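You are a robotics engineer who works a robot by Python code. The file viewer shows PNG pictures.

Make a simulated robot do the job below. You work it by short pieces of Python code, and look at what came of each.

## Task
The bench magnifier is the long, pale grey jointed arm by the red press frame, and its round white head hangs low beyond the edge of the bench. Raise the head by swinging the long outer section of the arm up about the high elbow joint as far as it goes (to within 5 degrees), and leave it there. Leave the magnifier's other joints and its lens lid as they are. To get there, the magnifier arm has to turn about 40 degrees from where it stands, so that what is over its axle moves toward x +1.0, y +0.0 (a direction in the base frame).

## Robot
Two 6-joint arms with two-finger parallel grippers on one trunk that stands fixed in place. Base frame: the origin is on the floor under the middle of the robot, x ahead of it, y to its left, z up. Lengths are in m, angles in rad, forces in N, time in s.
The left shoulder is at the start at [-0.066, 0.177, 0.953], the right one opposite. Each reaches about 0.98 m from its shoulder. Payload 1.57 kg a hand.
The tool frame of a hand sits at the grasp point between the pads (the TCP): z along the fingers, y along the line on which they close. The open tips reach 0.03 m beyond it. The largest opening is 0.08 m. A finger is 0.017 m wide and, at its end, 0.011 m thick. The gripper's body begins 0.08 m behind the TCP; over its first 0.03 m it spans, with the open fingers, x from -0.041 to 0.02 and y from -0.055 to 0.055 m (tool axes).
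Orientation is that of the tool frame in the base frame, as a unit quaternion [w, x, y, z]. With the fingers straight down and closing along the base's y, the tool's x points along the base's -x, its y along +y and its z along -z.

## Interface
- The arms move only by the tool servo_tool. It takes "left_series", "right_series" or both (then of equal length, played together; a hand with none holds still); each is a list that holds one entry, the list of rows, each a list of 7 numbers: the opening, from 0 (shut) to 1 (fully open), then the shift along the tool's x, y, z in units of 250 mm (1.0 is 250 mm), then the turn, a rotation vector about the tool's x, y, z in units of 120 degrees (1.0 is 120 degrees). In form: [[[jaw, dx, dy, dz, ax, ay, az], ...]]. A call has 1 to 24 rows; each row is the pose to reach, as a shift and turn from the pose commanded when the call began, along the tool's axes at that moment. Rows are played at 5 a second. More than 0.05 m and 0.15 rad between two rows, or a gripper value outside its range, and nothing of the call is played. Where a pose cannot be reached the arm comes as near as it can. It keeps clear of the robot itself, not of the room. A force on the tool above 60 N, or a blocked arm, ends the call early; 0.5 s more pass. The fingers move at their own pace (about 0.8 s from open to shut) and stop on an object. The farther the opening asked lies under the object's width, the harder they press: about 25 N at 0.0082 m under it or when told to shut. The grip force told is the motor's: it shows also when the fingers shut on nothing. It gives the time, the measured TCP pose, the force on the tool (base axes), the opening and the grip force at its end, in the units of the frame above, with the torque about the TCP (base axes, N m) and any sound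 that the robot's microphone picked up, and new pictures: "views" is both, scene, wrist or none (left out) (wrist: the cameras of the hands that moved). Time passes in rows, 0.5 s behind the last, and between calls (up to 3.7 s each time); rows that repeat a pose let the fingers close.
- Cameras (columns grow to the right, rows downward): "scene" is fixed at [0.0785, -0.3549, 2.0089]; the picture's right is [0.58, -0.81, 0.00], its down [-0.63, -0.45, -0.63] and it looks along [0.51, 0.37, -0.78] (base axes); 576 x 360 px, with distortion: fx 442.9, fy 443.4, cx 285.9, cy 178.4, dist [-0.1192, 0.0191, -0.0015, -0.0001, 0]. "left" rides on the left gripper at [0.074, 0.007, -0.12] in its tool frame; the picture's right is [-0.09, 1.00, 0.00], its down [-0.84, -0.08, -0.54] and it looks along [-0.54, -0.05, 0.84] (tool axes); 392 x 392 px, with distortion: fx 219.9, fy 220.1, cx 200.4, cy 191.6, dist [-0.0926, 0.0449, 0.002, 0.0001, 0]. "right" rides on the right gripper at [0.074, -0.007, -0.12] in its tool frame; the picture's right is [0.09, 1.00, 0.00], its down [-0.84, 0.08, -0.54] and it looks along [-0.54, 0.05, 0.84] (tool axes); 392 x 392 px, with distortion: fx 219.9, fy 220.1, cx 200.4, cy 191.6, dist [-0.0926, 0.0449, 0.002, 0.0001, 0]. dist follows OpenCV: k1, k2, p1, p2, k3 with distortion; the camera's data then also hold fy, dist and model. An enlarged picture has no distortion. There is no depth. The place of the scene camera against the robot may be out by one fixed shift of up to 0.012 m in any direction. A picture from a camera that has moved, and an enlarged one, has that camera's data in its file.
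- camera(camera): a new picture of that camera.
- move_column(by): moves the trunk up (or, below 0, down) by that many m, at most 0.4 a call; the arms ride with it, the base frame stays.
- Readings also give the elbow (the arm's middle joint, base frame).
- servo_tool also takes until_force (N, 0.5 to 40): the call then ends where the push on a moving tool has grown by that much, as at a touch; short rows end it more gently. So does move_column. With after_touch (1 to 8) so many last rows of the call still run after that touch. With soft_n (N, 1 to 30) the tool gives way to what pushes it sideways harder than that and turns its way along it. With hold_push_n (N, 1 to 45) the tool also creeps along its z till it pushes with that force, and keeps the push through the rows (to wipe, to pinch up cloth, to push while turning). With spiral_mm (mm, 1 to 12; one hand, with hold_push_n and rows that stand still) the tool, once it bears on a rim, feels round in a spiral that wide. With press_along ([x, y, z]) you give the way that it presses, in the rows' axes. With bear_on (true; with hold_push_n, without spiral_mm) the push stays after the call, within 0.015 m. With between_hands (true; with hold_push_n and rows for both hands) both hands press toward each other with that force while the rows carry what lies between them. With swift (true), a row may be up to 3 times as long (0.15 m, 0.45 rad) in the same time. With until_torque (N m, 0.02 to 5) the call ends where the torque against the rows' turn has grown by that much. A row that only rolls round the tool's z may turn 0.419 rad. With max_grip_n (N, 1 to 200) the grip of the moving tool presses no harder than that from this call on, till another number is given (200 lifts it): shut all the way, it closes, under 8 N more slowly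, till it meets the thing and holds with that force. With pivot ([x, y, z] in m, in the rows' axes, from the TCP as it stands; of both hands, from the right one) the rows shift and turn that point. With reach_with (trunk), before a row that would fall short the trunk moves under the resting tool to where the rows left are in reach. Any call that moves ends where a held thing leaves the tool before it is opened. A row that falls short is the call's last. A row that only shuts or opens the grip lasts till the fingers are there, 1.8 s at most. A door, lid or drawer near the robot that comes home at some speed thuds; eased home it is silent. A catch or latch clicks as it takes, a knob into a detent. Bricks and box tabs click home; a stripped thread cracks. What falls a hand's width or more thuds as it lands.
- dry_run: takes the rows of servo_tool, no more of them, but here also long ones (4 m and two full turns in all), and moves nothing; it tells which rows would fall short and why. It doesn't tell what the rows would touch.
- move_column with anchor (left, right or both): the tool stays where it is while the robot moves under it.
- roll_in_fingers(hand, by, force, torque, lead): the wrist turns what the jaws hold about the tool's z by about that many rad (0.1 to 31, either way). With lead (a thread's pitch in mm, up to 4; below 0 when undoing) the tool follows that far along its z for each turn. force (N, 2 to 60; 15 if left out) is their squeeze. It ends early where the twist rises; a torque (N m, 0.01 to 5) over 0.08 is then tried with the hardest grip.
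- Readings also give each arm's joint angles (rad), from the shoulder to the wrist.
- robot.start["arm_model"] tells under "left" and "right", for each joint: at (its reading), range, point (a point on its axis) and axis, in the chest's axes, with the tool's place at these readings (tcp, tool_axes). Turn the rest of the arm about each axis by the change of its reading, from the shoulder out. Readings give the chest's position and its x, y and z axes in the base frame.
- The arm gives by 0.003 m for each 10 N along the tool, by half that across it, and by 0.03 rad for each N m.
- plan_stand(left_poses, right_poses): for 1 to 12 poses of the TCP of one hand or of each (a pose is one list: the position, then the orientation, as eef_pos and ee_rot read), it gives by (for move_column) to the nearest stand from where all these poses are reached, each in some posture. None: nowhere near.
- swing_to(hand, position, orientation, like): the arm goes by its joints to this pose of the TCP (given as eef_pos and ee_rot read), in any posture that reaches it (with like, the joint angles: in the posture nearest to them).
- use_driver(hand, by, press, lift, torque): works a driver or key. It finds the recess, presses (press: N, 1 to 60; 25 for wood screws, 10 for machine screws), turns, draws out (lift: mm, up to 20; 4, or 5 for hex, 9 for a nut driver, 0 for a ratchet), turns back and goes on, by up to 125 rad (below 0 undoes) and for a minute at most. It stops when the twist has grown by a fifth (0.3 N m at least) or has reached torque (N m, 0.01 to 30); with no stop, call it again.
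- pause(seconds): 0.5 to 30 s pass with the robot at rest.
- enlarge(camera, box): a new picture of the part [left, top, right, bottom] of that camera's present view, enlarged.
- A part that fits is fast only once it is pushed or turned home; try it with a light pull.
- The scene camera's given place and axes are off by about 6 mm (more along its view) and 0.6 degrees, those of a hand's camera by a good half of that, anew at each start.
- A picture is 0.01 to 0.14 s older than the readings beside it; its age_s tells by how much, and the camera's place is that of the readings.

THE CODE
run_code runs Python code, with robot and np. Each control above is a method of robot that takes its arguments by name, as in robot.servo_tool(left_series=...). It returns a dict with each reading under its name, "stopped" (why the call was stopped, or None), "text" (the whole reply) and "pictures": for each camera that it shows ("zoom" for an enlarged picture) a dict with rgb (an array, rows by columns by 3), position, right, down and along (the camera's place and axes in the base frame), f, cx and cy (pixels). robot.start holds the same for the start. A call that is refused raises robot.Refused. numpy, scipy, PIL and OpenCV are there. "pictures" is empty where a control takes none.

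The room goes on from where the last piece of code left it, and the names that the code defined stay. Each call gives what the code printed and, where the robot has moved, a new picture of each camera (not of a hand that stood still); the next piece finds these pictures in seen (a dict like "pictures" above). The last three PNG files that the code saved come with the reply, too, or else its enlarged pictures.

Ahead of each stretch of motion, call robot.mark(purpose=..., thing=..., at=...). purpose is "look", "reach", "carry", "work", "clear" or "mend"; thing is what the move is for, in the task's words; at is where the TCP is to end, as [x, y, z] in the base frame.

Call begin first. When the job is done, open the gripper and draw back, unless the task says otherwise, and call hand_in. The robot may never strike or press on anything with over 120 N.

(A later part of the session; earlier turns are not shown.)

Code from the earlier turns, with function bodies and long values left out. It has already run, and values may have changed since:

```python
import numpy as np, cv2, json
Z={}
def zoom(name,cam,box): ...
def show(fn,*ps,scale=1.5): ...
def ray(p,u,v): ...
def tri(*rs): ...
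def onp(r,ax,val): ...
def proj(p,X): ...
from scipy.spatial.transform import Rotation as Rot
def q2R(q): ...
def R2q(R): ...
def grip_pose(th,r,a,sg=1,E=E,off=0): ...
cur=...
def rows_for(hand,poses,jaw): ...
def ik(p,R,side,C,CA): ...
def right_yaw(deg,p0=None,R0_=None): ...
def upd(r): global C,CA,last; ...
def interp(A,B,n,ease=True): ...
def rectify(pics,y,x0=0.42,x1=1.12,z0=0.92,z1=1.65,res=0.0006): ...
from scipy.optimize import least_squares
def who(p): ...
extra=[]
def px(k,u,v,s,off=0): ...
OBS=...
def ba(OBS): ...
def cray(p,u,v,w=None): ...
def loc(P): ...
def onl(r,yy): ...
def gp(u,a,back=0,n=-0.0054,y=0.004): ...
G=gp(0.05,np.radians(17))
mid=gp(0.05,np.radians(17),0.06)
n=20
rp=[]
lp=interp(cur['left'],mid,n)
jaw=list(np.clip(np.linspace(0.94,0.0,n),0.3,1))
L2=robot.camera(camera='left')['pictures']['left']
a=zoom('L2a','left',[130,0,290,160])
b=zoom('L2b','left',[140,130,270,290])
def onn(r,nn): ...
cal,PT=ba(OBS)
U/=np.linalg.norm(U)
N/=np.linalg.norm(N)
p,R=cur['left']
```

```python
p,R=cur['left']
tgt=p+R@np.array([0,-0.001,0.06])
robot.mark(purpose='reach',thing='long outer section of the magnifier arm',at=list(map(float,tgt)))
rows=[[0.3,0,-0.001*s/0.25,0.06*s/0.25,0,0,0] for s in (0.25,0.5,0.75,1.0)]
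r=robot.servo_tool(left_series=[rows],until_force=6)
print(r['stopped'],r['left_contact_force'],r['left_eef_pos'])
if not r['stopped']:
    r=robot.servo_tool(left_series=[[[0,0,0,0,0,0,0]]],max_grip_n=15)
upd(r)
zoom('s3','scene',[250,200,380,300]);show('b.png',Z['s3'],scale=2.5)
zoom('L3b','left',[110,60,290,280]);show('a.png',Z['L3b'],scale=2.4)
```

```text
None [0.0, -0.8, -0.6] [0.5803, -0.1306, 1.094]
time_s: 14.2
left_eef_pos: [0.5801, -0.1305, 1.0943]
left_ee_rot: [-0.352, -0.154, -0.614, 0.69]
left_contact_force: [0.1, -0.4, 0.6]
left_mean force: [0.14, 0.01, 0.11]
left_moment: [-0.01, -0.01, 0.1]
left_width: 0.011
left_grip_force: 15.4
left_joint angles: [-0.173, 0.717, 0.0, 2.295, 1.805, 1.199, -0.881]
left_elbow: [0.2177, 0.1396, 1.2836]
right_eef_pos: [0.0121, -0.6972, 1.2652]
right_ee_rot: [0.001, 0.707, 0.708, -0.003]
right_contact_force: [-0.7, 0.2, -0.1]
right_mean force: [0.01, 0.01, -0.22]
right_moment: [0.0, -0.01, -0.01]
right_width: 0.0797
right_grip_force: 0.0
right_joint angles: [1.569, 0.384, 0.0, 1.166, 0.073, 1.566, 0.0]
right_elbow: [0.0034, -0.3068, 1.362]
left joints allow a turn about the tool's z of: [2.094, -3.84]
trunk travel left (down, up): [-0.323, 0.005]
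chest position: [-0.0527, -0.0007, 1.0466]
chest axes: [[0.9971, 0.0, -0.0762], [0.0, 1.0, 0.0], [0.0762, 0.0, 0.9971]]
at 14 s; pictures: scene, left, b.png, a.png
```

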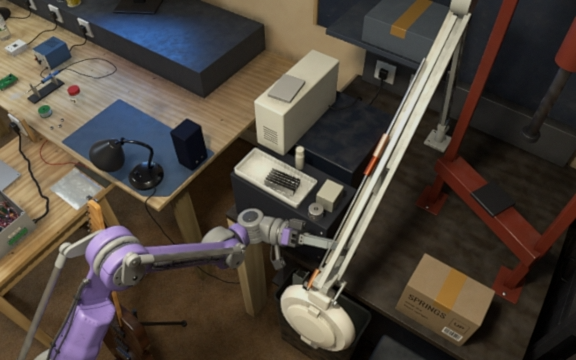

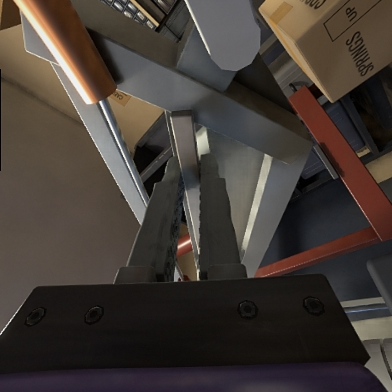

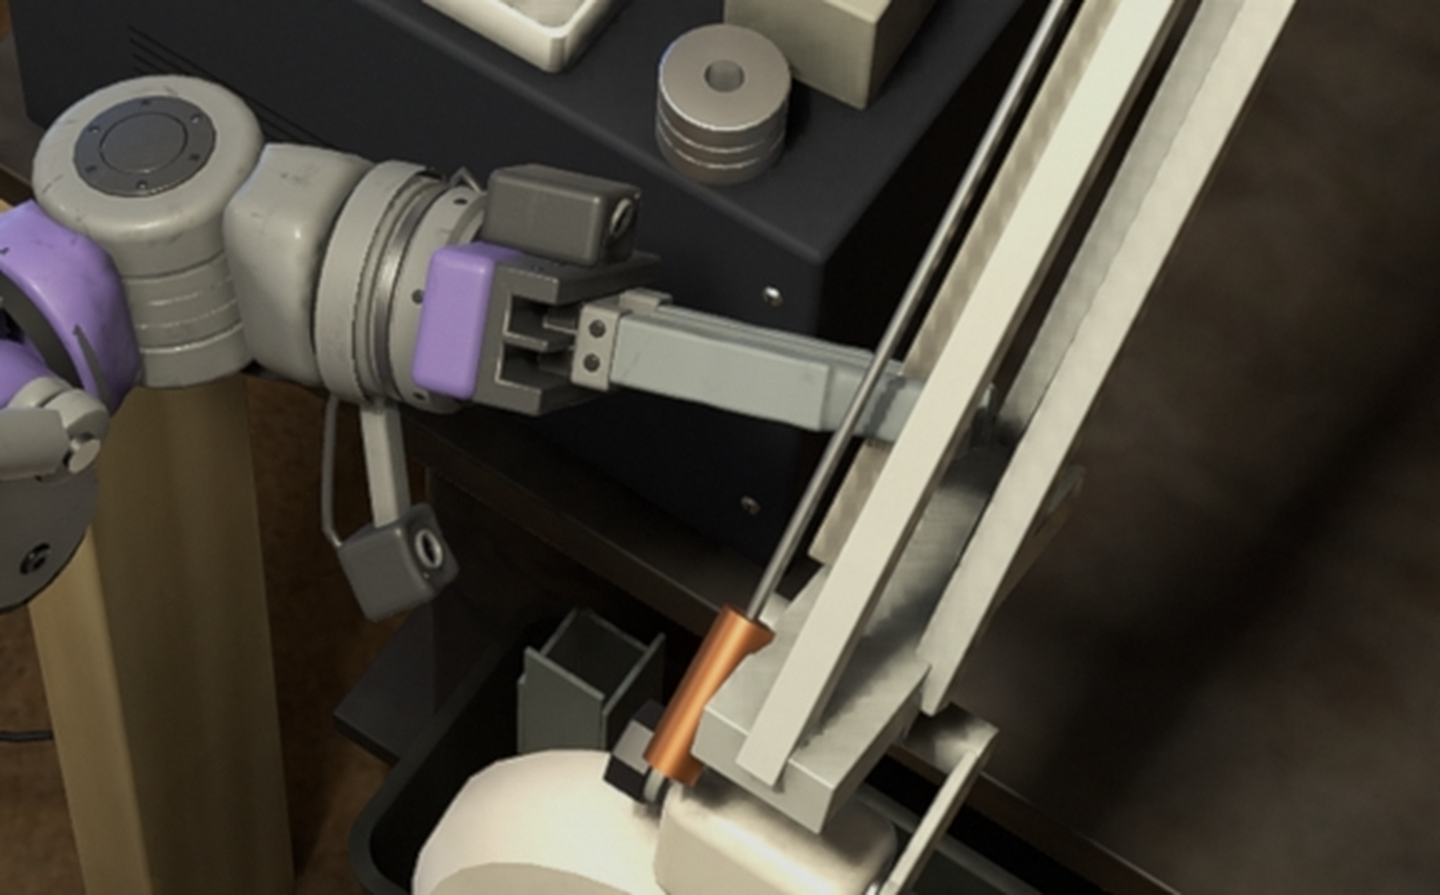

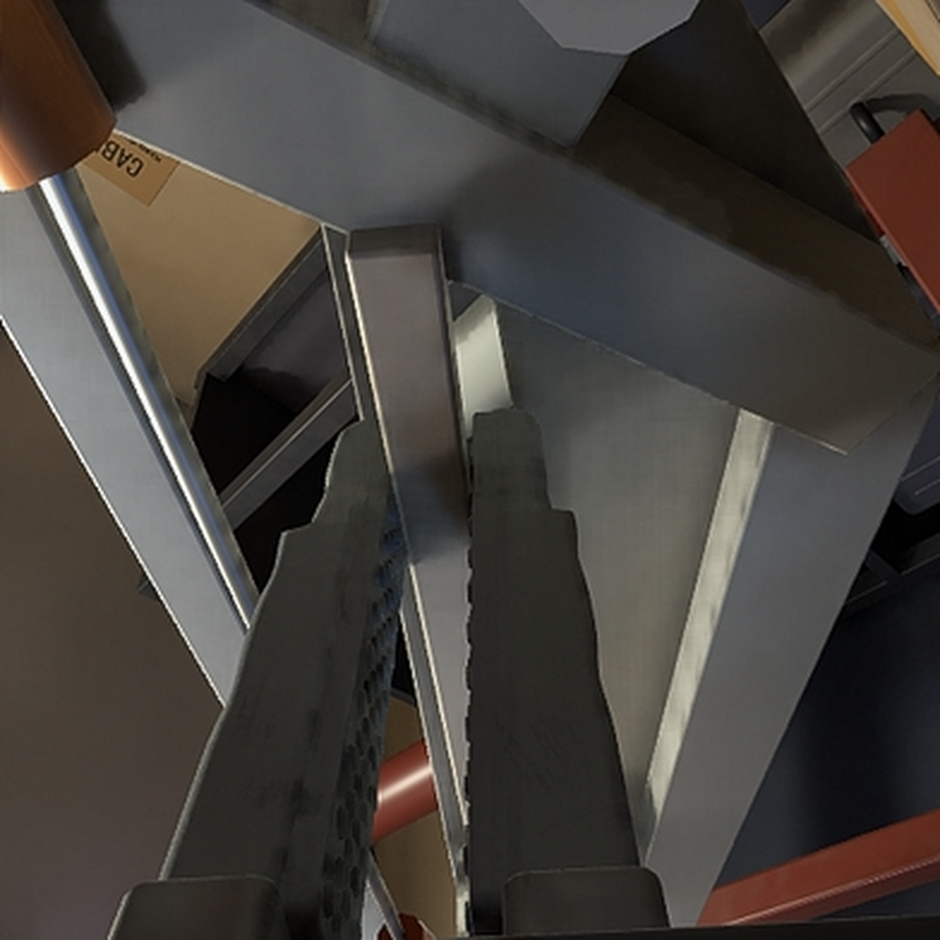

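```python
E=np.array([1.022,-0.158,1.538]);AX=np.array([-0.002,1,0]);AX/=np.linalg.norm(AX)
P0,RG0=cur['left']
def arc(deg,E_=None):
    E_=E if E_ is None else E_
    Q=Rot.from_rotvec(AX*np.radians(deg)).as_matrix();return E_+Q@(P0-E_),Q@RG0
print(robot.dry_run(left_series=rows_for('left',[arc(d) for d in np.arange(2,49,2)],0))['text'])
def arc_rows(d0,ds):
    pa,Ra=arc(d0);rows=[]
    for d in ds:
        p,R=arc(d);rows.append([0.0]+list(map(float,Ra.T@(p-pa)/0.25))+list(map(float,Rot.from_matrix(Ra.T@R).as_rotvec()/np.radians(120))))
    return [rows]
def state(r):
    p=np.array(r['left_eef_pos']);d=p-E;d0=P0-E
    ang=np.degrees(np.arctan2(-d0[2],-d0[0])-np.arctan2(-d[2],-d[0]));er=np.array([d[0],0,d[2]]);rad=np.linalg.norm(er);er/=rad;et=np.cross([0,1,0],er)
    F=np.array(r.get('left_mean force',r['left_contact_force']))
    print('angle %.2f radius %.4f  F tang %.1f rad %.1f y %.1f'%(ang,rad,F@et,F@er,F[1]));return ang
robot.mark(purpose='work',thing='long outer section of the magnifier arm',at=list(map(float,arc(40)[0])))
r=robot.servo_tool(left_series=arc_rows(0,[2,4,6,8,10]),until_force=25);upd(r);ang=state(r)
zoom('elb3','scene',[435,0,485,40]);show('a.png',Z['elb2'],Z['elb3'],scale=1.5)
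zoom('L4b','left',[110,60,290,280]);show('b.png',Z['L3b'],Z['L4b'],scale=2)
```

```text
every row is in reach
time_s: 19.1
left_eef_pos: [0.5132, -0.1313, 1.1762]
left_ee_rot: [-0.302, -0.095, -0.64, 0.7]
left_contact_force: [5.6, 0.7, -0.2]
left_moment: [-0.07, -0.09, 0.01]
left_width: 0.011
left_grip_force: 15.1
left_joint angles: [-0.206, 0.375, 0.0, 2.203, 1.772, 1.127, -0.717]
left_elbow: [0.1244, 0.1504, 1.3513]
right_eef_pos: [0.0114, -0.6977, 1.2649]
right_ee_rot: [0.001, 0.707, 0.708, -0.004]
right_contact_force: [0.2, -1.0, 0.7]
right_moment: [0.0, -0.03, -0.06]
right_width: 0.0797
right_grip_force: 0.0
right_joint angles: [1.569, 0.384, 0.0, 1.166, 0.073, 1.566, 0.0]
right_elbow: [0.0034, -0.3068, 1.362]
left joints allow a turn about the tool's z of: [2.269, -3.665]
trunk travel left (down, up): [-0.323, 0.005]
chest position: [-0.053, 0.0, 1.0469]
chest axes: [[0.9971, 0.0, -0.0767], [0.0, 1.0, 0.0], [0.0767, 0.0, 0.9971]]
angle 9.70 radius 0.6243  F tang -3.4 rad -4.4 y 0.7
at 19 s; pictures: scene, left, a.png, b.png
```

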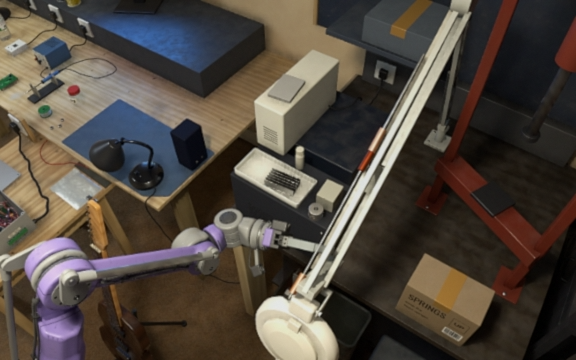

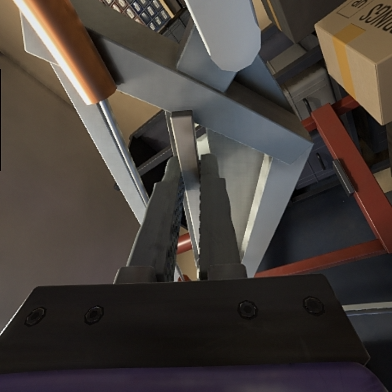

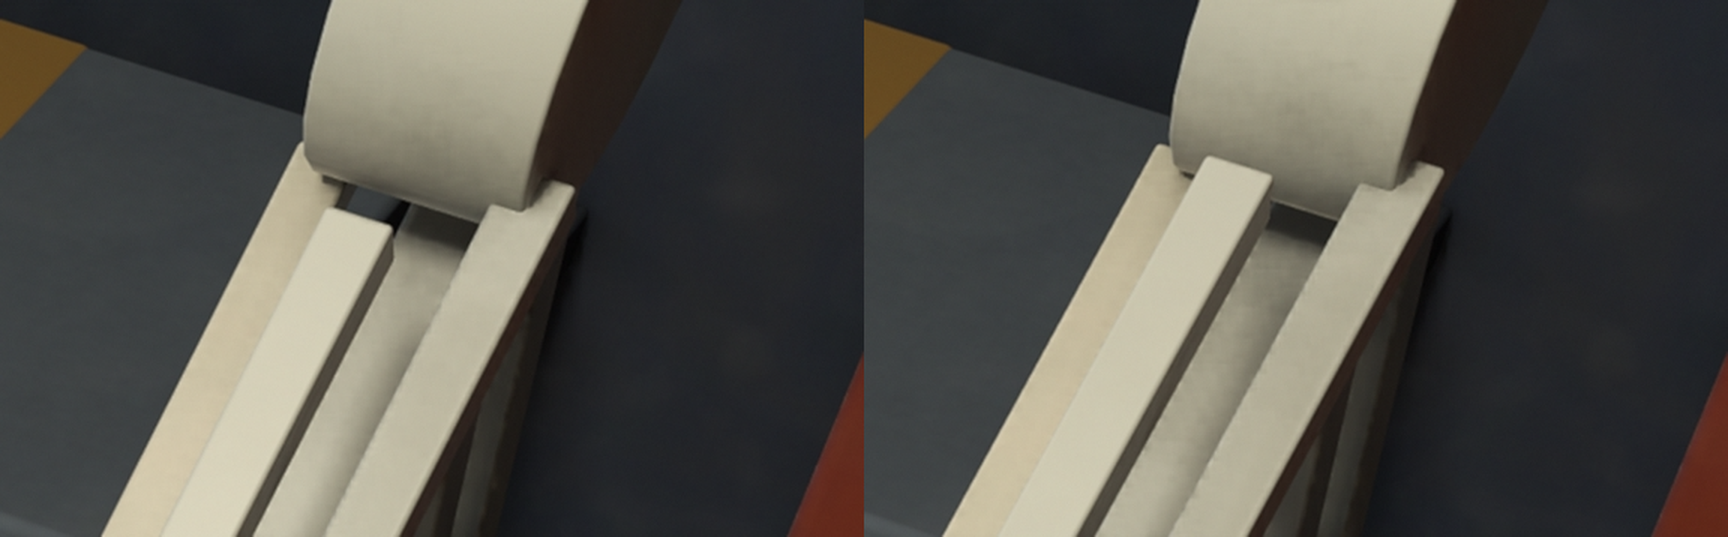

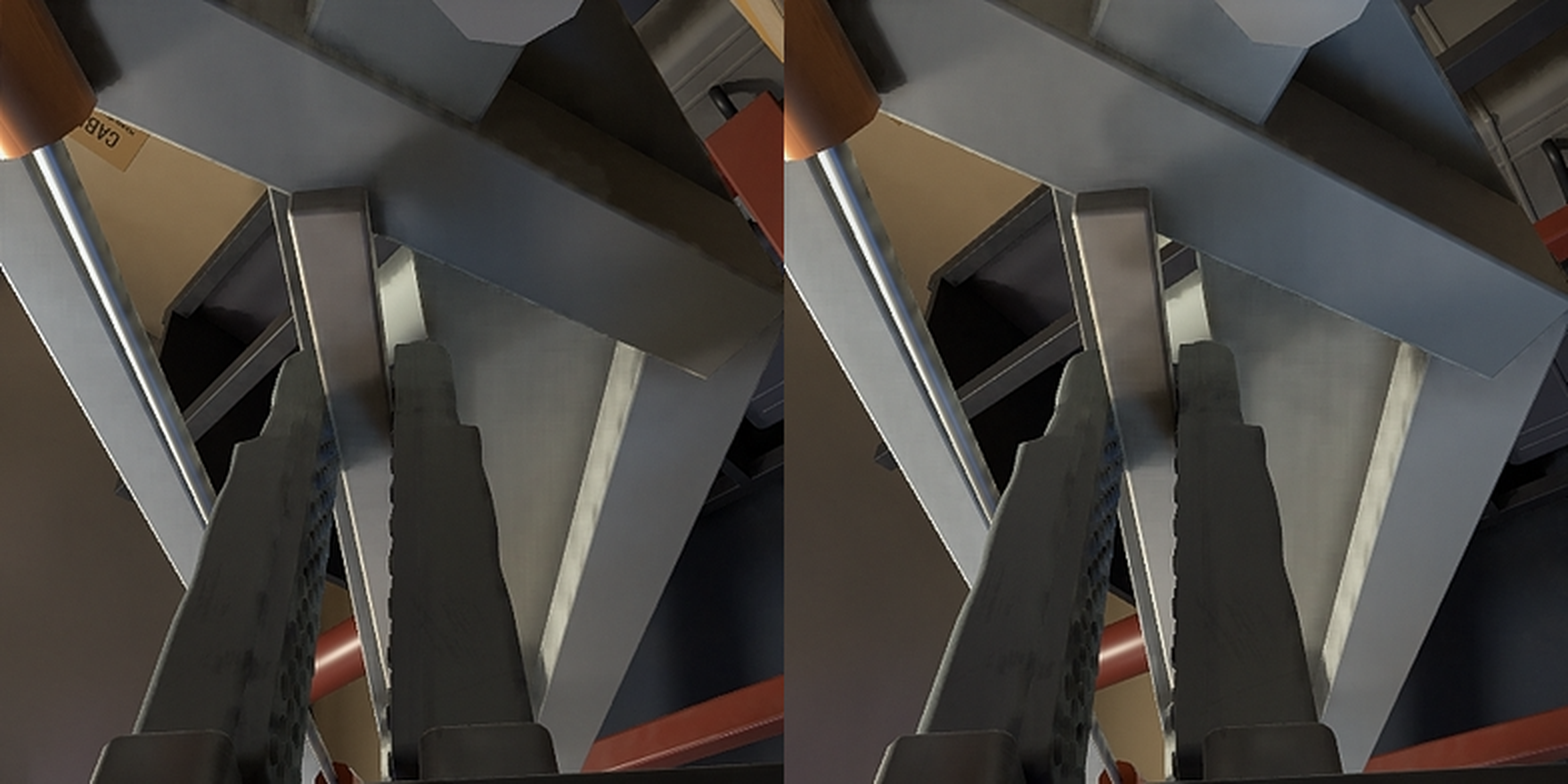

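```python
def cproj(p,X,w='s'):
    M=np.column_stack([p['right'],p['down'],p['along']]);c=cal['srl'.index(w)]
    d=X-(p['position']+M@c[:3]);d=d-np.cross(M@c[3:],d);return proj(p,p['position']+d)
pts0=[onp(cray(*px('elb2',328,208,1.5)),1,PT['top_hi'][1]),onp(cray(*px('elb2',302,143,1.5)),1,PT['lmid_hi'][1]),onp(cray(*px('elb2',574,188,1.5)),1,PT['lmid_hi'][1]-0.0512)]
obs=[np.array(px('elb3',u,v,1.5,864)[1:]) for u,v in ((1209,156),(1160,145),(1443,169))]
a=cv2.cvtColor(Z['elb2']['rgb'],cv2.COLOR_RGB2GRAY).astype('f4');b=cv2.cvtColor(Z['elb3']['rgb'],cv2.COLOR_RGB2GRAY).astype('f4')
def edge(im,row,c0,c1):
    g=np.abs(np.diff(im[row-2:row+3,c0:c1].mean(0)));g=np.where(g>0.3*g.max(),g,0);return c0+(g*np.arange(len(g))).sum()/g.sum()
for row in (10,40,70,95): print(row,edge(b,row,190,240)-edge(a,row,190,240),edge(b,row,345,400)-edge(a,row,345,400))
def f(v):
    Q=Rot.from_rotvec(AX*np.radians(9.7)).as_matrix();e=np.array([v[0],0,v[1]])
    return np.concatenate([cproj(Z['elb3'],e+Q@(p-e)+[0,v[2],0])-o for p,o in zip(pts0,obs)])
for dy in (-0.0003,-0.0007):
    s=least_squares(lambda v:f([v[0],v[1],dy]),[1.02,1.54]);print(dy,s.x,s.fun.round(1),loc(np.array([s.x[0],-0.135,s.x[1]])))
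print(f([1.022,1.538,-0.0005]).round(1),f([1.03,1.53,-0.0005]).round(1),pts0)
print(np.linalg.norm((P0-E)[[0,2]]),arc(10)[0])
```

```text
10 2.7286112324543694 2.570283118934526
40 2.223375390497921 2.439873530128466
70 2.0142373920284626 2.0352685182944015
95 0.3711593784754825 2.464165399886724
-0.0003 [1.01787834 1.53254537] [-1.1  2.1 -0.9  2.   2.3 -3.7] [ 0.6639 -0.0024  0.0165]
-0.0007 [1.0228204  1.54396942] [-1.2  2.1 -1.   2.   2.6 -3.7] [ 0.6753 -0.0024  0.0215]
[-0.7  0.9 -0.5  0.9  2.9 -4.9] [  3.   -6.2   3.   -5.9   6.7 -12. ] [array([ 0.9625, -0.1518,  1.5198]), array([ 1.012 , -0.1327,  1.5023]), array([ 0.9887, -0.1839,  1.5218])]
0.626215058905485 [ 0.50976505 -0.13064067  1.17776623]
at 19 s; pictures: none, as the robot has not moved
```

```python
E=np.array([1.022,-0.158,1.538])-0.009*N;print(E,np.linalg.norm((P0-E)[[0,2]]))
def swing_rows(ds,dr=0,dy=0):
    pa,Ra=cur['left'];rows=[]
    for i,d in enumerate(ds):
        Q=Rot.from_rotvec(AX*np.radians(d)).as_matrix();v=Q@(pa-E);er=np.array([v[0],0,v[2]]);er/=np.linalg.norm(er);s=min(1,(i+1)/2)
        p=E+v+s*(dr*er+np.array([0,dy,0]))
        rows.append([0.0]+list(map(float,Ra.T@(p-pa)/0.25))+list(map(float,Ra.T@AX*d/120)))
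    return [rows]
r=robot.servo_tool(left_series=swing_rows([0.8,2.3,4.1,5.9,7.7,9.5,11.2,12.6,13.3],dr=-0.0015,dy=0.0005));upd(r);ang=state(r)
zoom('elb4','scene',[435,0,485,40]);show('a.png',Z['elb2'],Z['elb4'],scale=1.5)
zoom('L5b','left',[110,60,290,280]);show('b.png',Z['L3b'],Z['L5b'],scale=2)
```

```text
[ 1.02812768 -0.158       1.53140822] 0.6259332165681044
time_s: 21.4
left_eef_pos: [0.4476, -0.1304, 1.3077]
left_ee_rot: [-0.223, -0.015, -0.671, 0.707]
left_contact_force: [1.1, -1.0, -3.2]
left_moment: [0.09, -0.02, -0.01]
left_width: 0.011
left_grip_force: 15.2
left_joint angles: [-0.244, -0.026, 0.0, 1.798, 1.71, 1.052, -0.471]
left_elbow: [-0.0043, 0.179, 1.3889]
right_eef_pos: [0.0109, -0.6978, 1.2649]
right_ee_rot: [0.001, 0.707, 0.708, -0.003]
right_contact_force: [-0.2, -0.4, 0.2]
right_moment: [-0.01, 0.02, 0.03]
right_width: 0.0797
right_grip_force: 0.1
right_joint angles: [1.569, 0.384, 0.0, 1.166, 0.073, 1.566, 0.0]
right_elbow: [0.0034, -0.3068, 1.362]
left joints allow a turn about the tool's z of: [2.443, -3.491]
trunk travel left (down, up): [-0.323, 0.005]
chest position: [-0.0535, -0.0001, 1.0469]
chest axes: [[0.9971, 0.0, -0.0764], [0.0, 1.0, 0.0001], [0.0764, -0.0001, 0.9971]]
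angle 23.22 radius 0.6221  F tang -3.4 rad 0.1 y -1.0
at 21 s; pictures: scene, left, a.png, b.png
```

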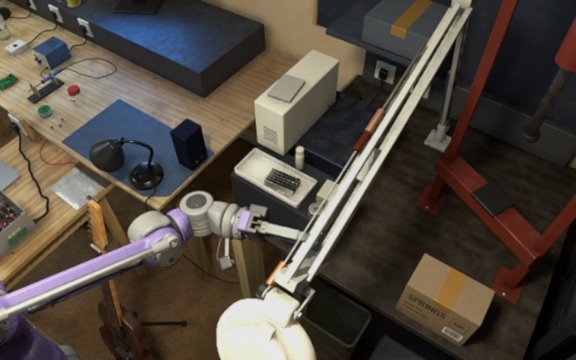

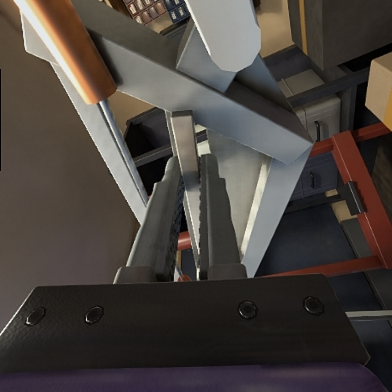

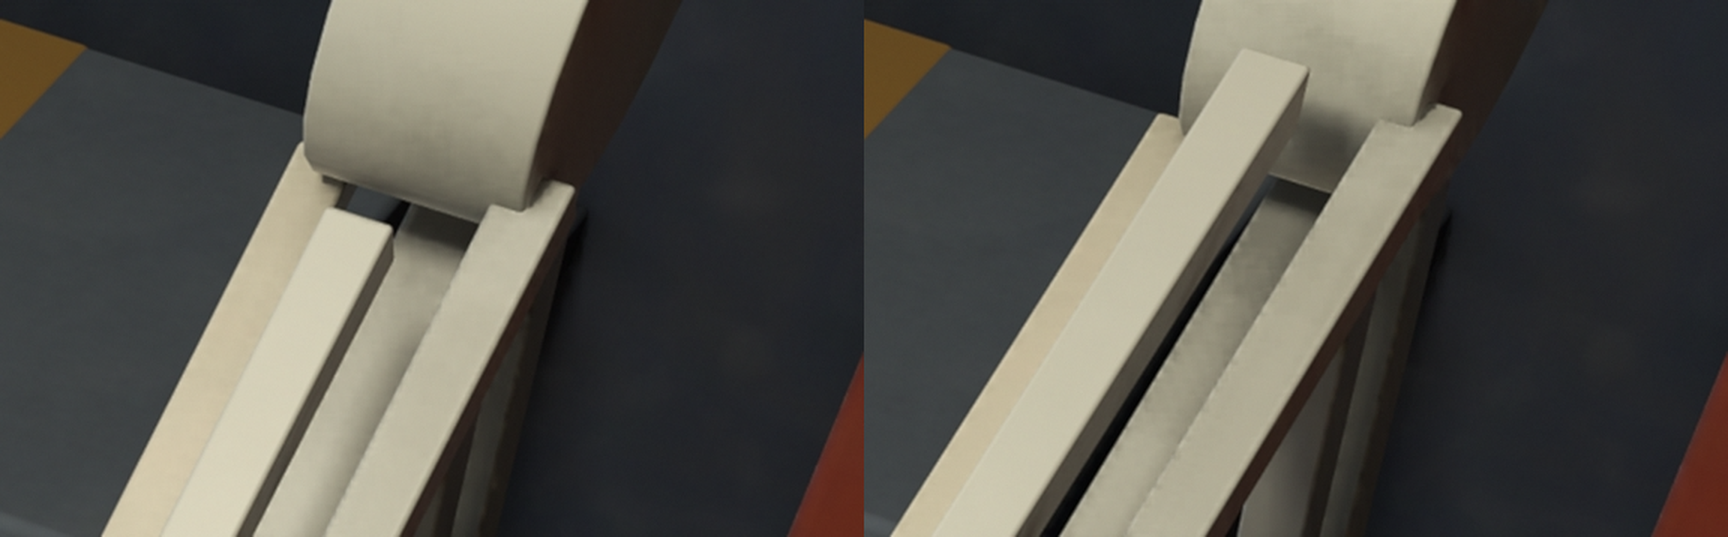

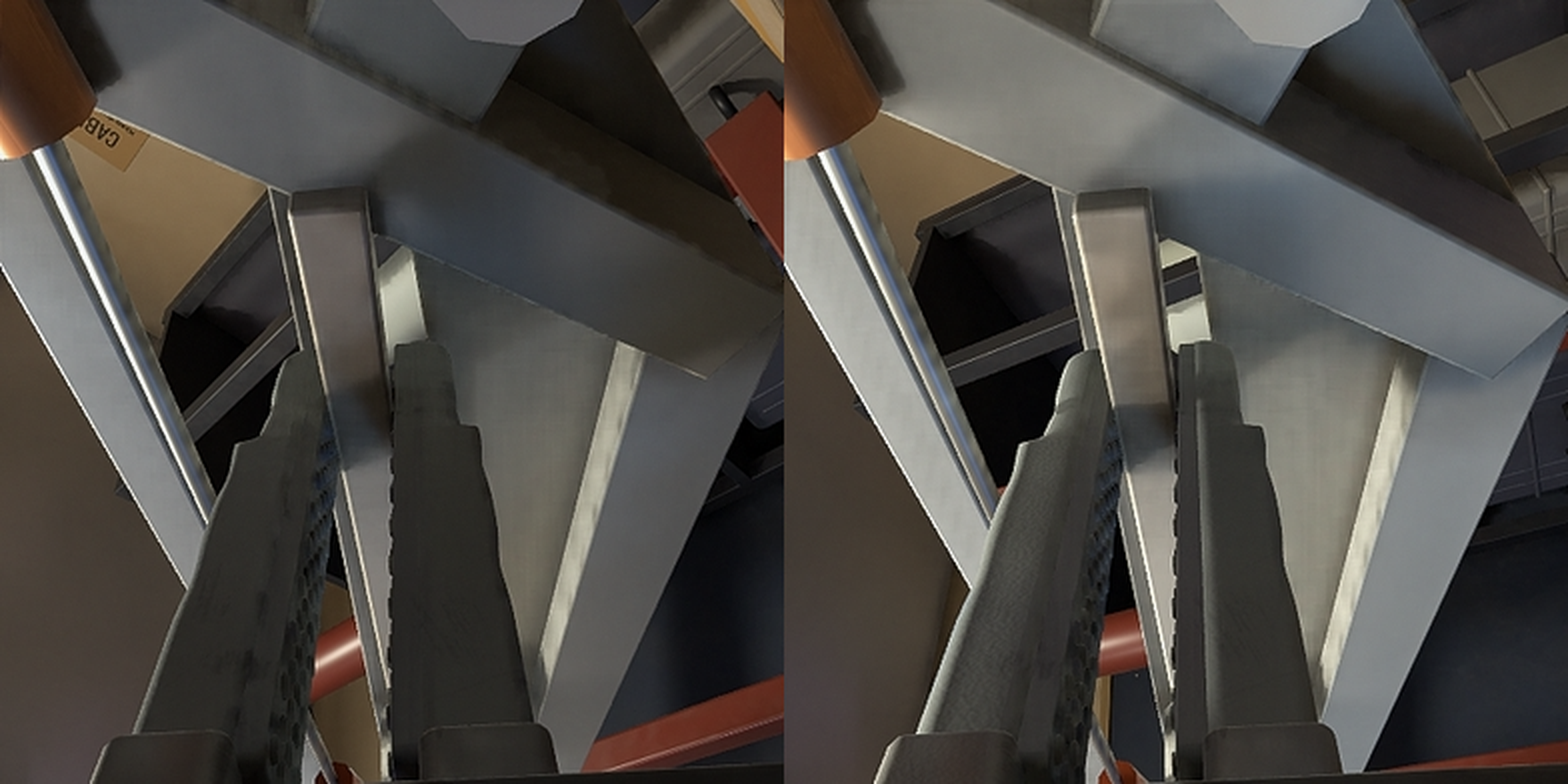

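```python
zoom('m1b','scene',[380,50,460,130]);zoom('baseb','scene',[410,110,470,160]);zoom('elbb','scene',[410,0,506,96])
def ana(a,b):
    g=lambda p:np.clip(cv2.cvtColor(p['rgb'],cv2.COLOR_RGB2GRAY).astype(float)/255,0,1)**0.6*255
    return np.dstack([g(a),g(b),g(b)]).astype('u1')
show('a.png',Z['m1'],Z['m1b'],ana(Z['m1'],Z['m1b']),scale=1.1)
show('b.png',ana(Z['base'],Z['baseb']),ana(Z['elb'],Z['elbb']),scale=1.6)
show('c.png',ana(Z['elb2'],Z['elb3']),ana(Z['elb2'],Z['elb4']),scale=1.6)
print(Z['elb2']['f'],Z['m1']['f'],Z['base']['f'])
```

```text
3579.4 1907.8 3091.8
at 21 s; pictures: a.png, b.png, c.png
```

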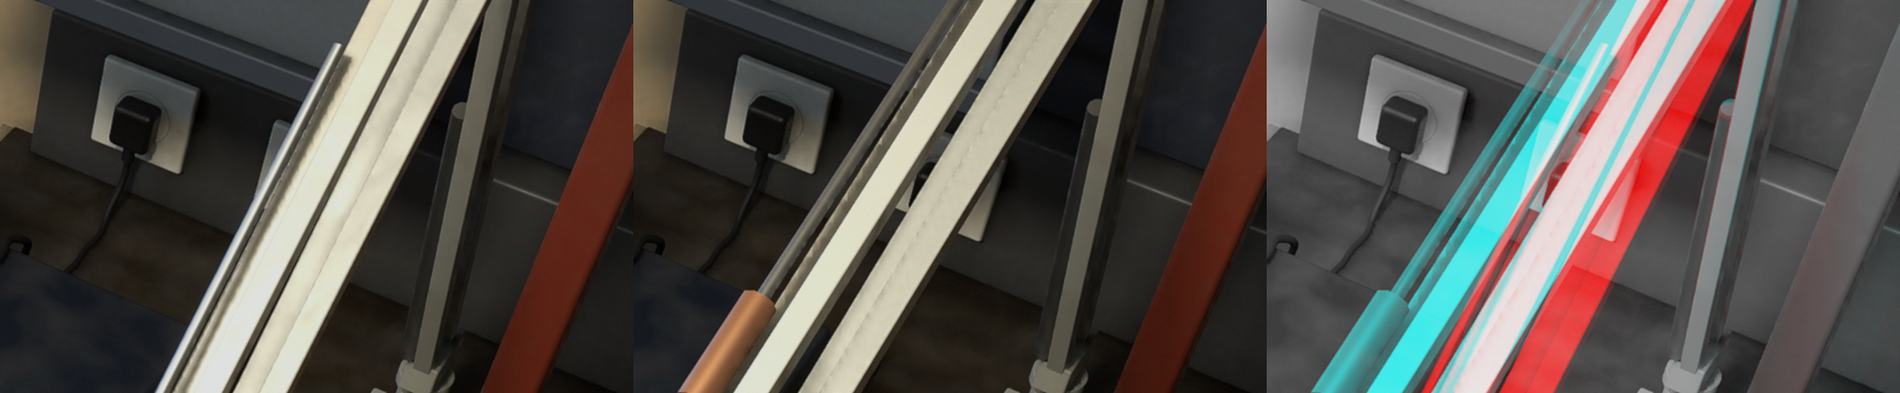

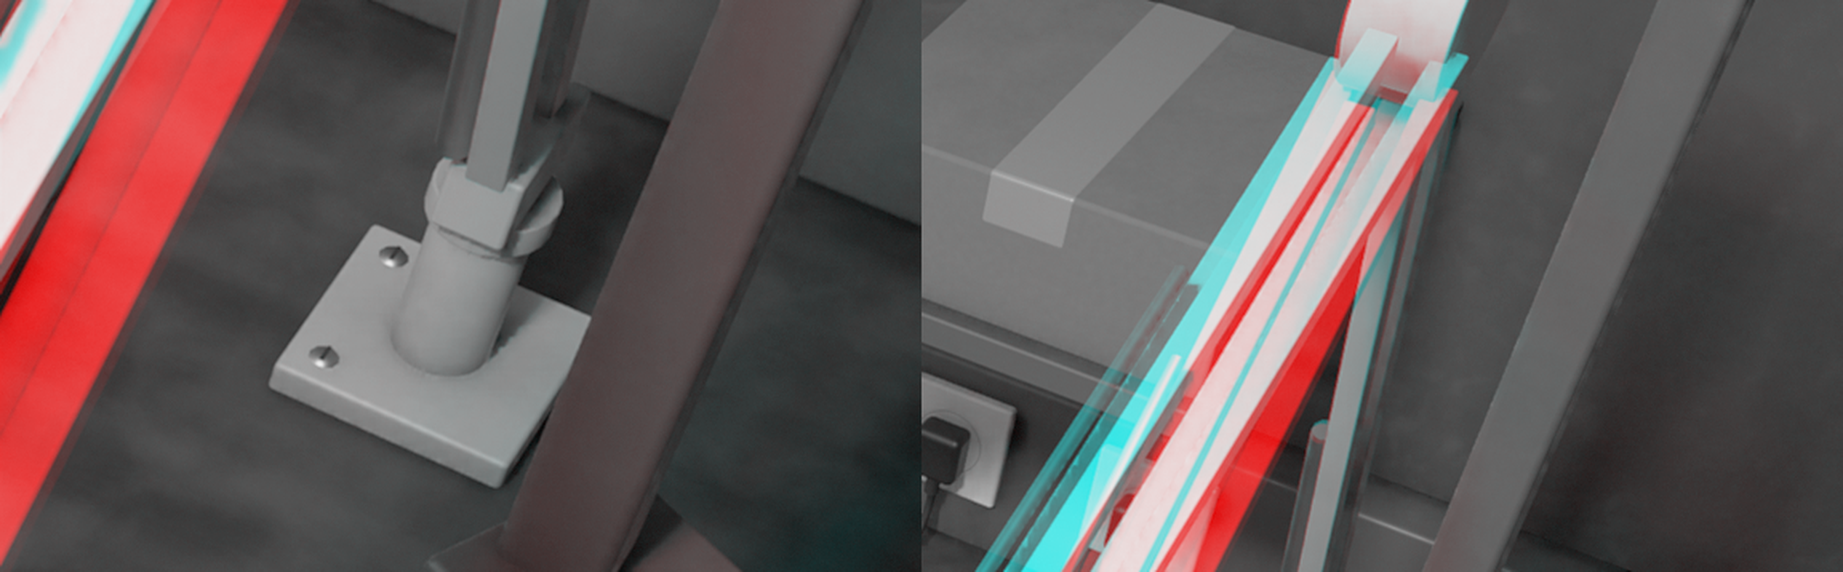

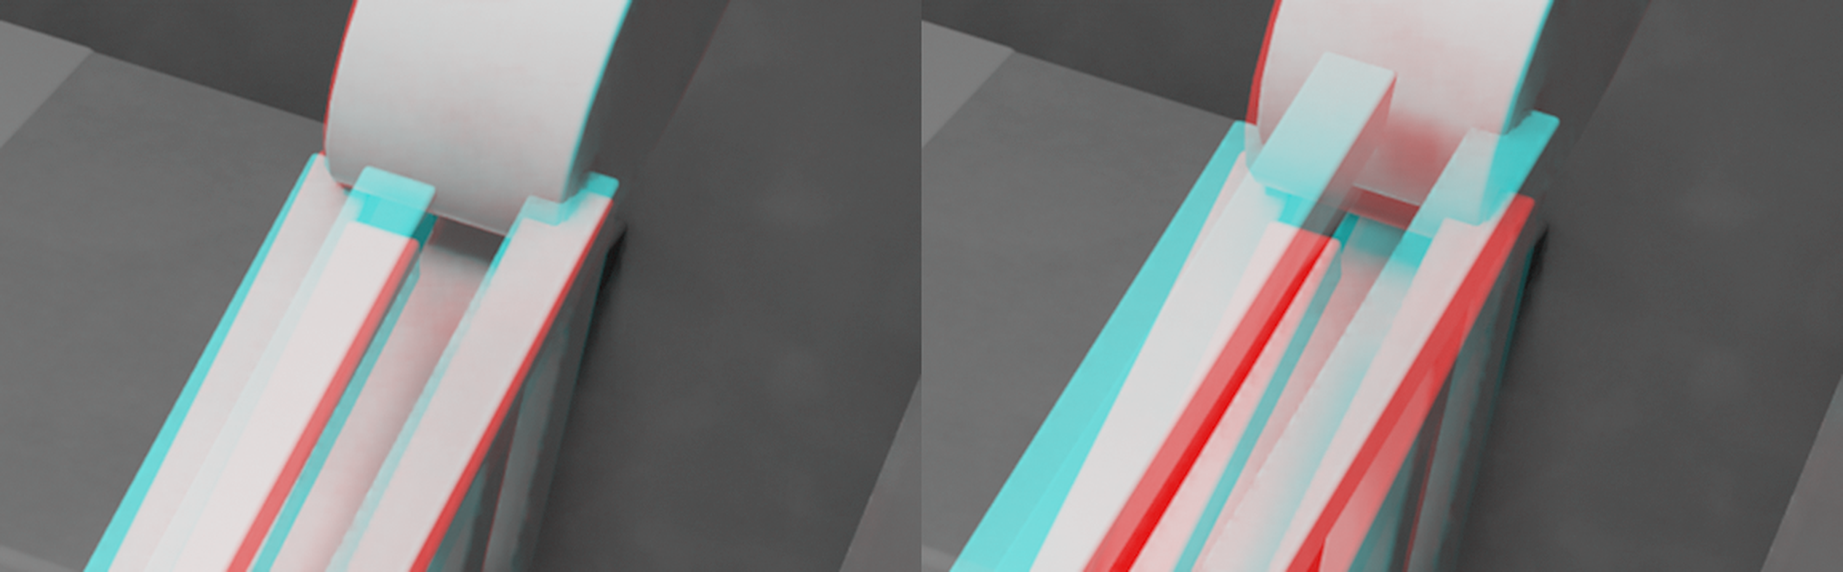

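```python
E=np.array([1.022,-0.158,1.538])-0.002*N
def swing_rows(ds,dr=0,dy=0,k=2):
    pa,Ra=cur['left'];rows=[]
    for i,d in enumerate(ds):
        Q=Rot.from_rotvec(AX*np.radians(d)).as_matrix();v=Q@(pa-E);er=np.array([v[0],0,v[2]]);er/=np.linalg.norm(er);s=min(1,(i+1)/k)
        p=E+v+s*(dr*er+np.array([0,dy,0]))
        rows.append([0.0]+list(map(float,Ra.T@(p-pa)/0.25))+list(map(float,Ra.T@AX*d/120)))
    return [rows]
r=robot.servo_tool(left_series=swing_rows([0.8,2.3,4.1,5.9,7.7,9.4,10.8,11.5],dr=0.0058,k=5));upd(r);ang=state(r)
zoom('elb5','scene',[435,0,485,40]);zoom('m1c','scene',[380,50,460,130])
show('a.png',ana(Z['elb2'],Z['elb5']),ana(Z['m1'],Z['m1c']),scale=1.6)
zoom('L6b','left',[110,60,290,280]);show('b.png',Z['L3b'],Z['L6b'],scale=2)
def lower_shift(k):
    g=lambda p:cv2.resize(cv2.GaussianBlur(cv2.cvtColor(p['rgb'],cv2.COLOR_RGB2GRAY).astype('f4'),(0,0),0.8),None,fx=8,fy=8,interpolation=cv2.INTER_CUBIC)
    a,b=g(Z['m1']),g(Z[k]);t=a[88*8:112*8,407*8:430*8];m=cv2.matchTemplate(b[78*8:122*8,397*8:440*8],t,cv2.TM_CCOEFF_NORMED);_,sc,_,l=cv2.minMaxLoc(m);return l[0]/8-10,l[1]/8-10,round(sc,3)
print(lower_shift('m1b'),lower_shift('m1c'))
```

```text
time_s: 23.4
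left_eef_pos: [0.4119, -0.1303, 1.4254]
left_ee_rot: [-0.158, 0.059, -0.689, 0.705]
left_contact_force: [8.1, -0.4, -4.1]
left_moment: [-0.03, -0.28, 0.09]
left_width: 0.011
left_grip_force: 15.2
left_joint angles: [-0.281, -0.178, 0.0, 1.377, 1.651, 0.99, -0.255]
left_elbow: [-0.0559, 0.1921, 1.3855]
right_eef_pos: [0.0137, -0.6982, 1.2648]
right_ee_rot: [0.001, 0.707, 0.708, -0.004]
right_contact_force: [-0.5, 0.0, 0.1]
right_moment: [0.0, 0.0, 0.01]
right_width: 0.0797
right_grip_force: 0.1
right_joint angles: [1.569, 0.384, 0.0, 1.166, 0.073, 1.566, 0.0]
right_elbow: [0.0034, -0.3068, 1.362]
left joints allow a turn about the tool's z of: [2.618, -3.142]
trunk travel left (down, up): [-0.323, 0.005]
chest position: [-0.051, -0.0005, 1.0466]
chest axes: [[0.997, 0.0, -0.0777], [0.0, 1.0, 0.0001], [0.0777, -0.0001, 0.997]]
angle 34.63 radius 0.6215  F tang -5.5 rad -7.2 y -0.4
(1.75, -2.875, 0.998) (1.625, -2.5, 0.997)
at 23 s; pictures: scene, left, a.png, b.png
```

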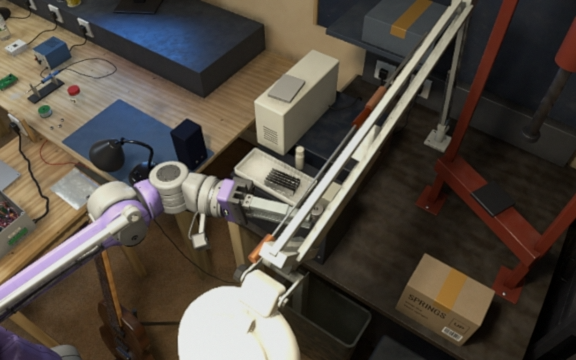

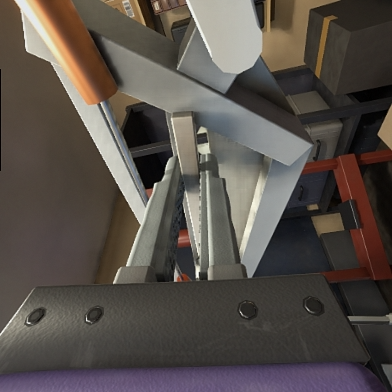

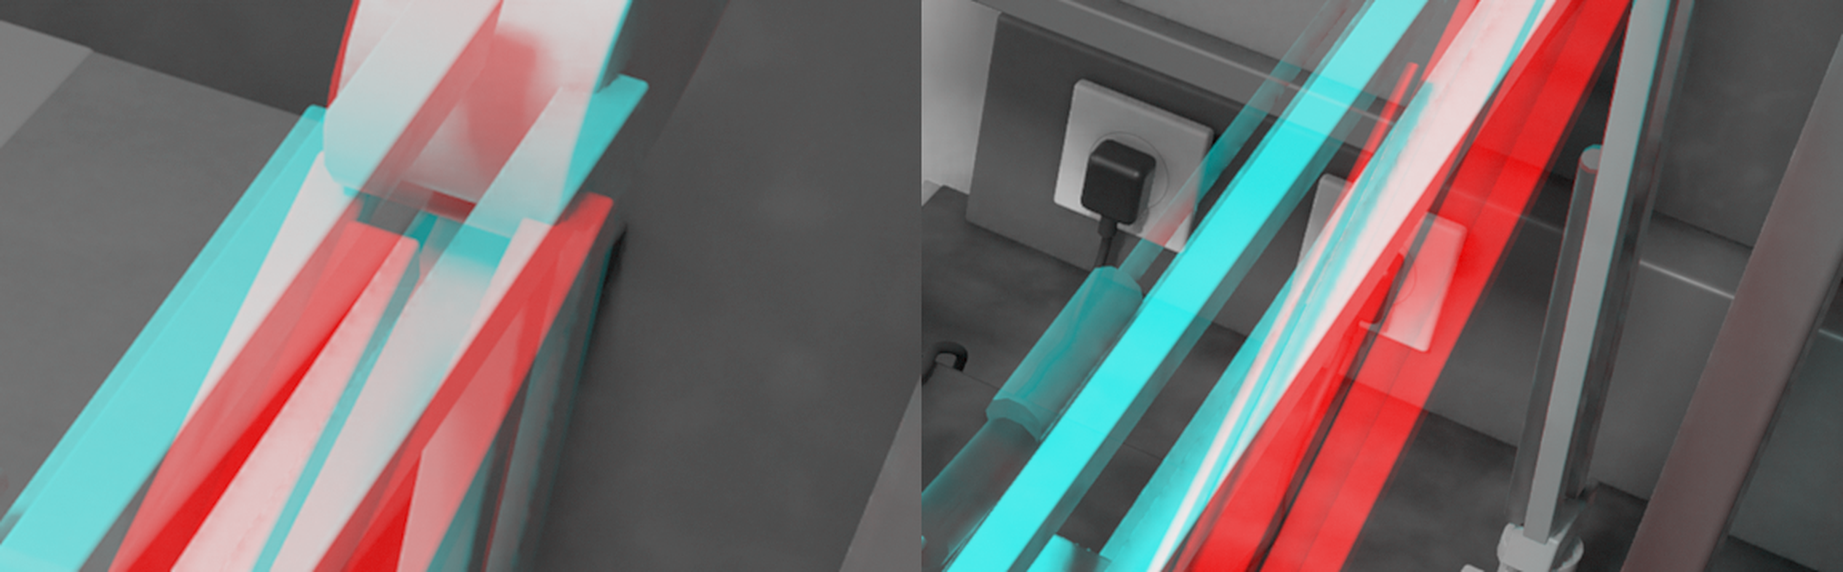

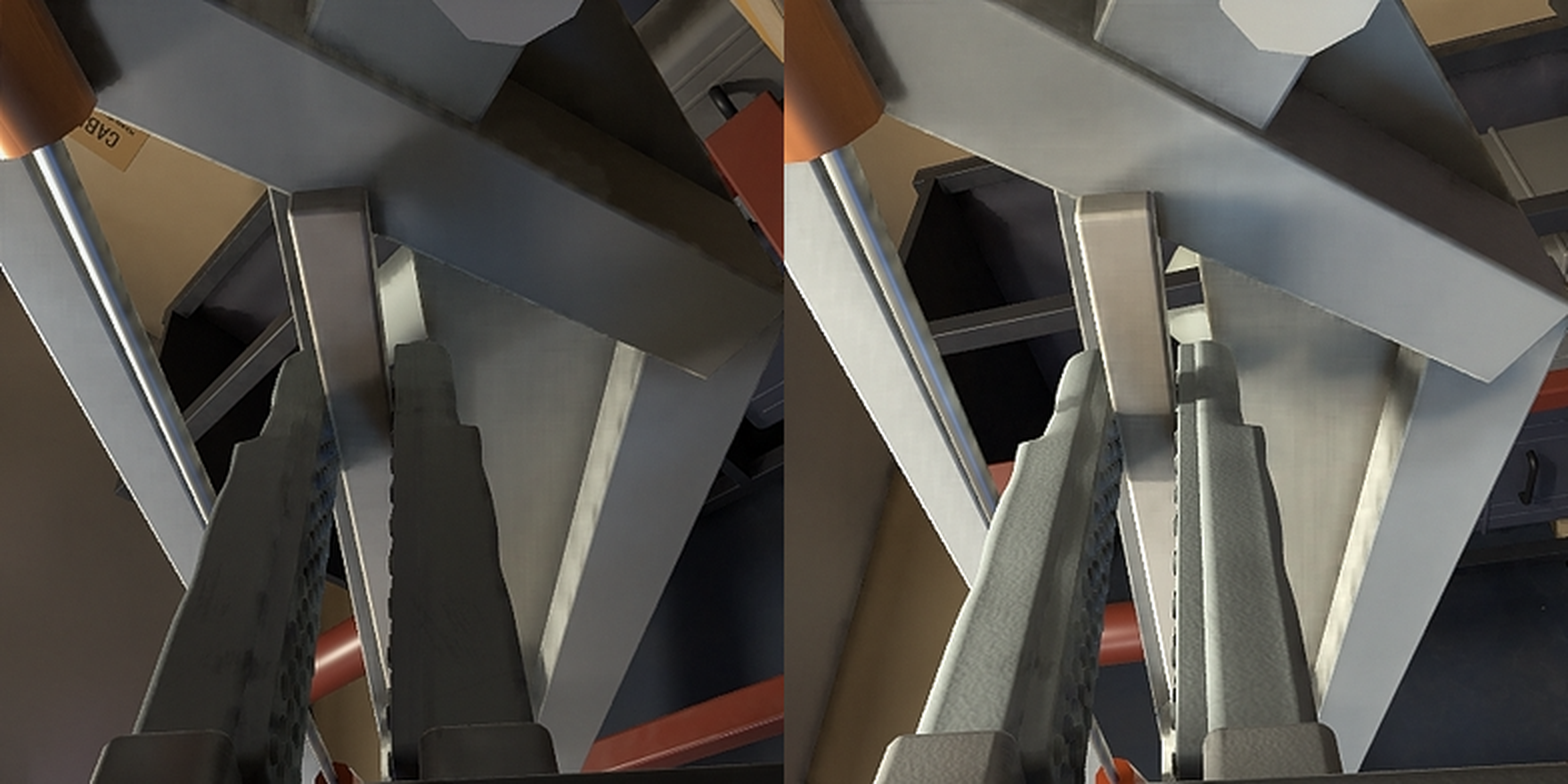

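```python
r=robot.servo_tool(left_series=swing_rows(list(0.34*np.arange(1,25))),until_force=3);upd(r);ang=state(r);print(r['stopped'])
zoom('elb6','scene',[435,0,485,40]);zoom('m1d','scene',[380,50,460,130])
show('a.png',ana(Z['elb2'],Z['elb6']),ana(Z['m1'],Z['m1d']),scale=1.6)
zoom('L7b','left',[110,60,290,280]);show('b.png',Z['L3b'],Z['L7b'],scale=2)
print(lower_shift('m1d'))
```

```text
time_s: 27.0
left_eef_pos: [0.4007, -0.1301, 1.4771]
left_ee_rot: [-0.132, 0.086, -0.695, 0.702]
left_contact_force: [2.5, -0.7, -2.2]
left_moment: [0.05, -0.15, -0.01]
left_width: 0.011
left_grip_force: 15.6
left_joint angles: [-0.291, -0.169, 0.0, 1.197, 1.625, 0.974, -0.164]
left_elbow: [-0.0529, 0.1924, 1.3871]
right_eef_pos: [0.0123, -0.6966, 1.2655]
right_ee_rot: [0.001, 0.707, 0.708, -0.004]
right_contact_force: [-0.2, -0.1, 0.0]
right_moment: [0.02, -0.02, 0.02]
right_width: 0.0797
right_grip_force: 0.1
right_joint angles: [1.569, 0.384, 0.0, 1.166, 0.073, 1.566, 0.0]
right_elbow: [0.0034, -0.3068, 1.362]
left joints allow a turn about the tool's z of: [2.793, -3.142]
trunk travel left (down, up): [-0.323, 0.004]
chest position: [-0.0507, 0.0008, 1.047]
chest axes: [[0.9971, 0.0, -0.0768], [0.0, 1.0, 0.0001], [0.0768, -0.0001, 0.997]]
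heard: thud
stopped in row 16 (left hand): the force on the tool changed by as much as was asked; the commanded pose now lies on the row's line, as far along as the tool got
angle 39.48 radius 0.6255  F tang -2.4 rad -2.3 y -0.7
stopped in row 16 (left hand): the force on the tool changed by as much as was asked; the commanded pose now lies on the row's line, as far along as the tool got
(0.875, -1.5, 0.999)
at 27 s; pictures: scene, left, a.png, b.png
```

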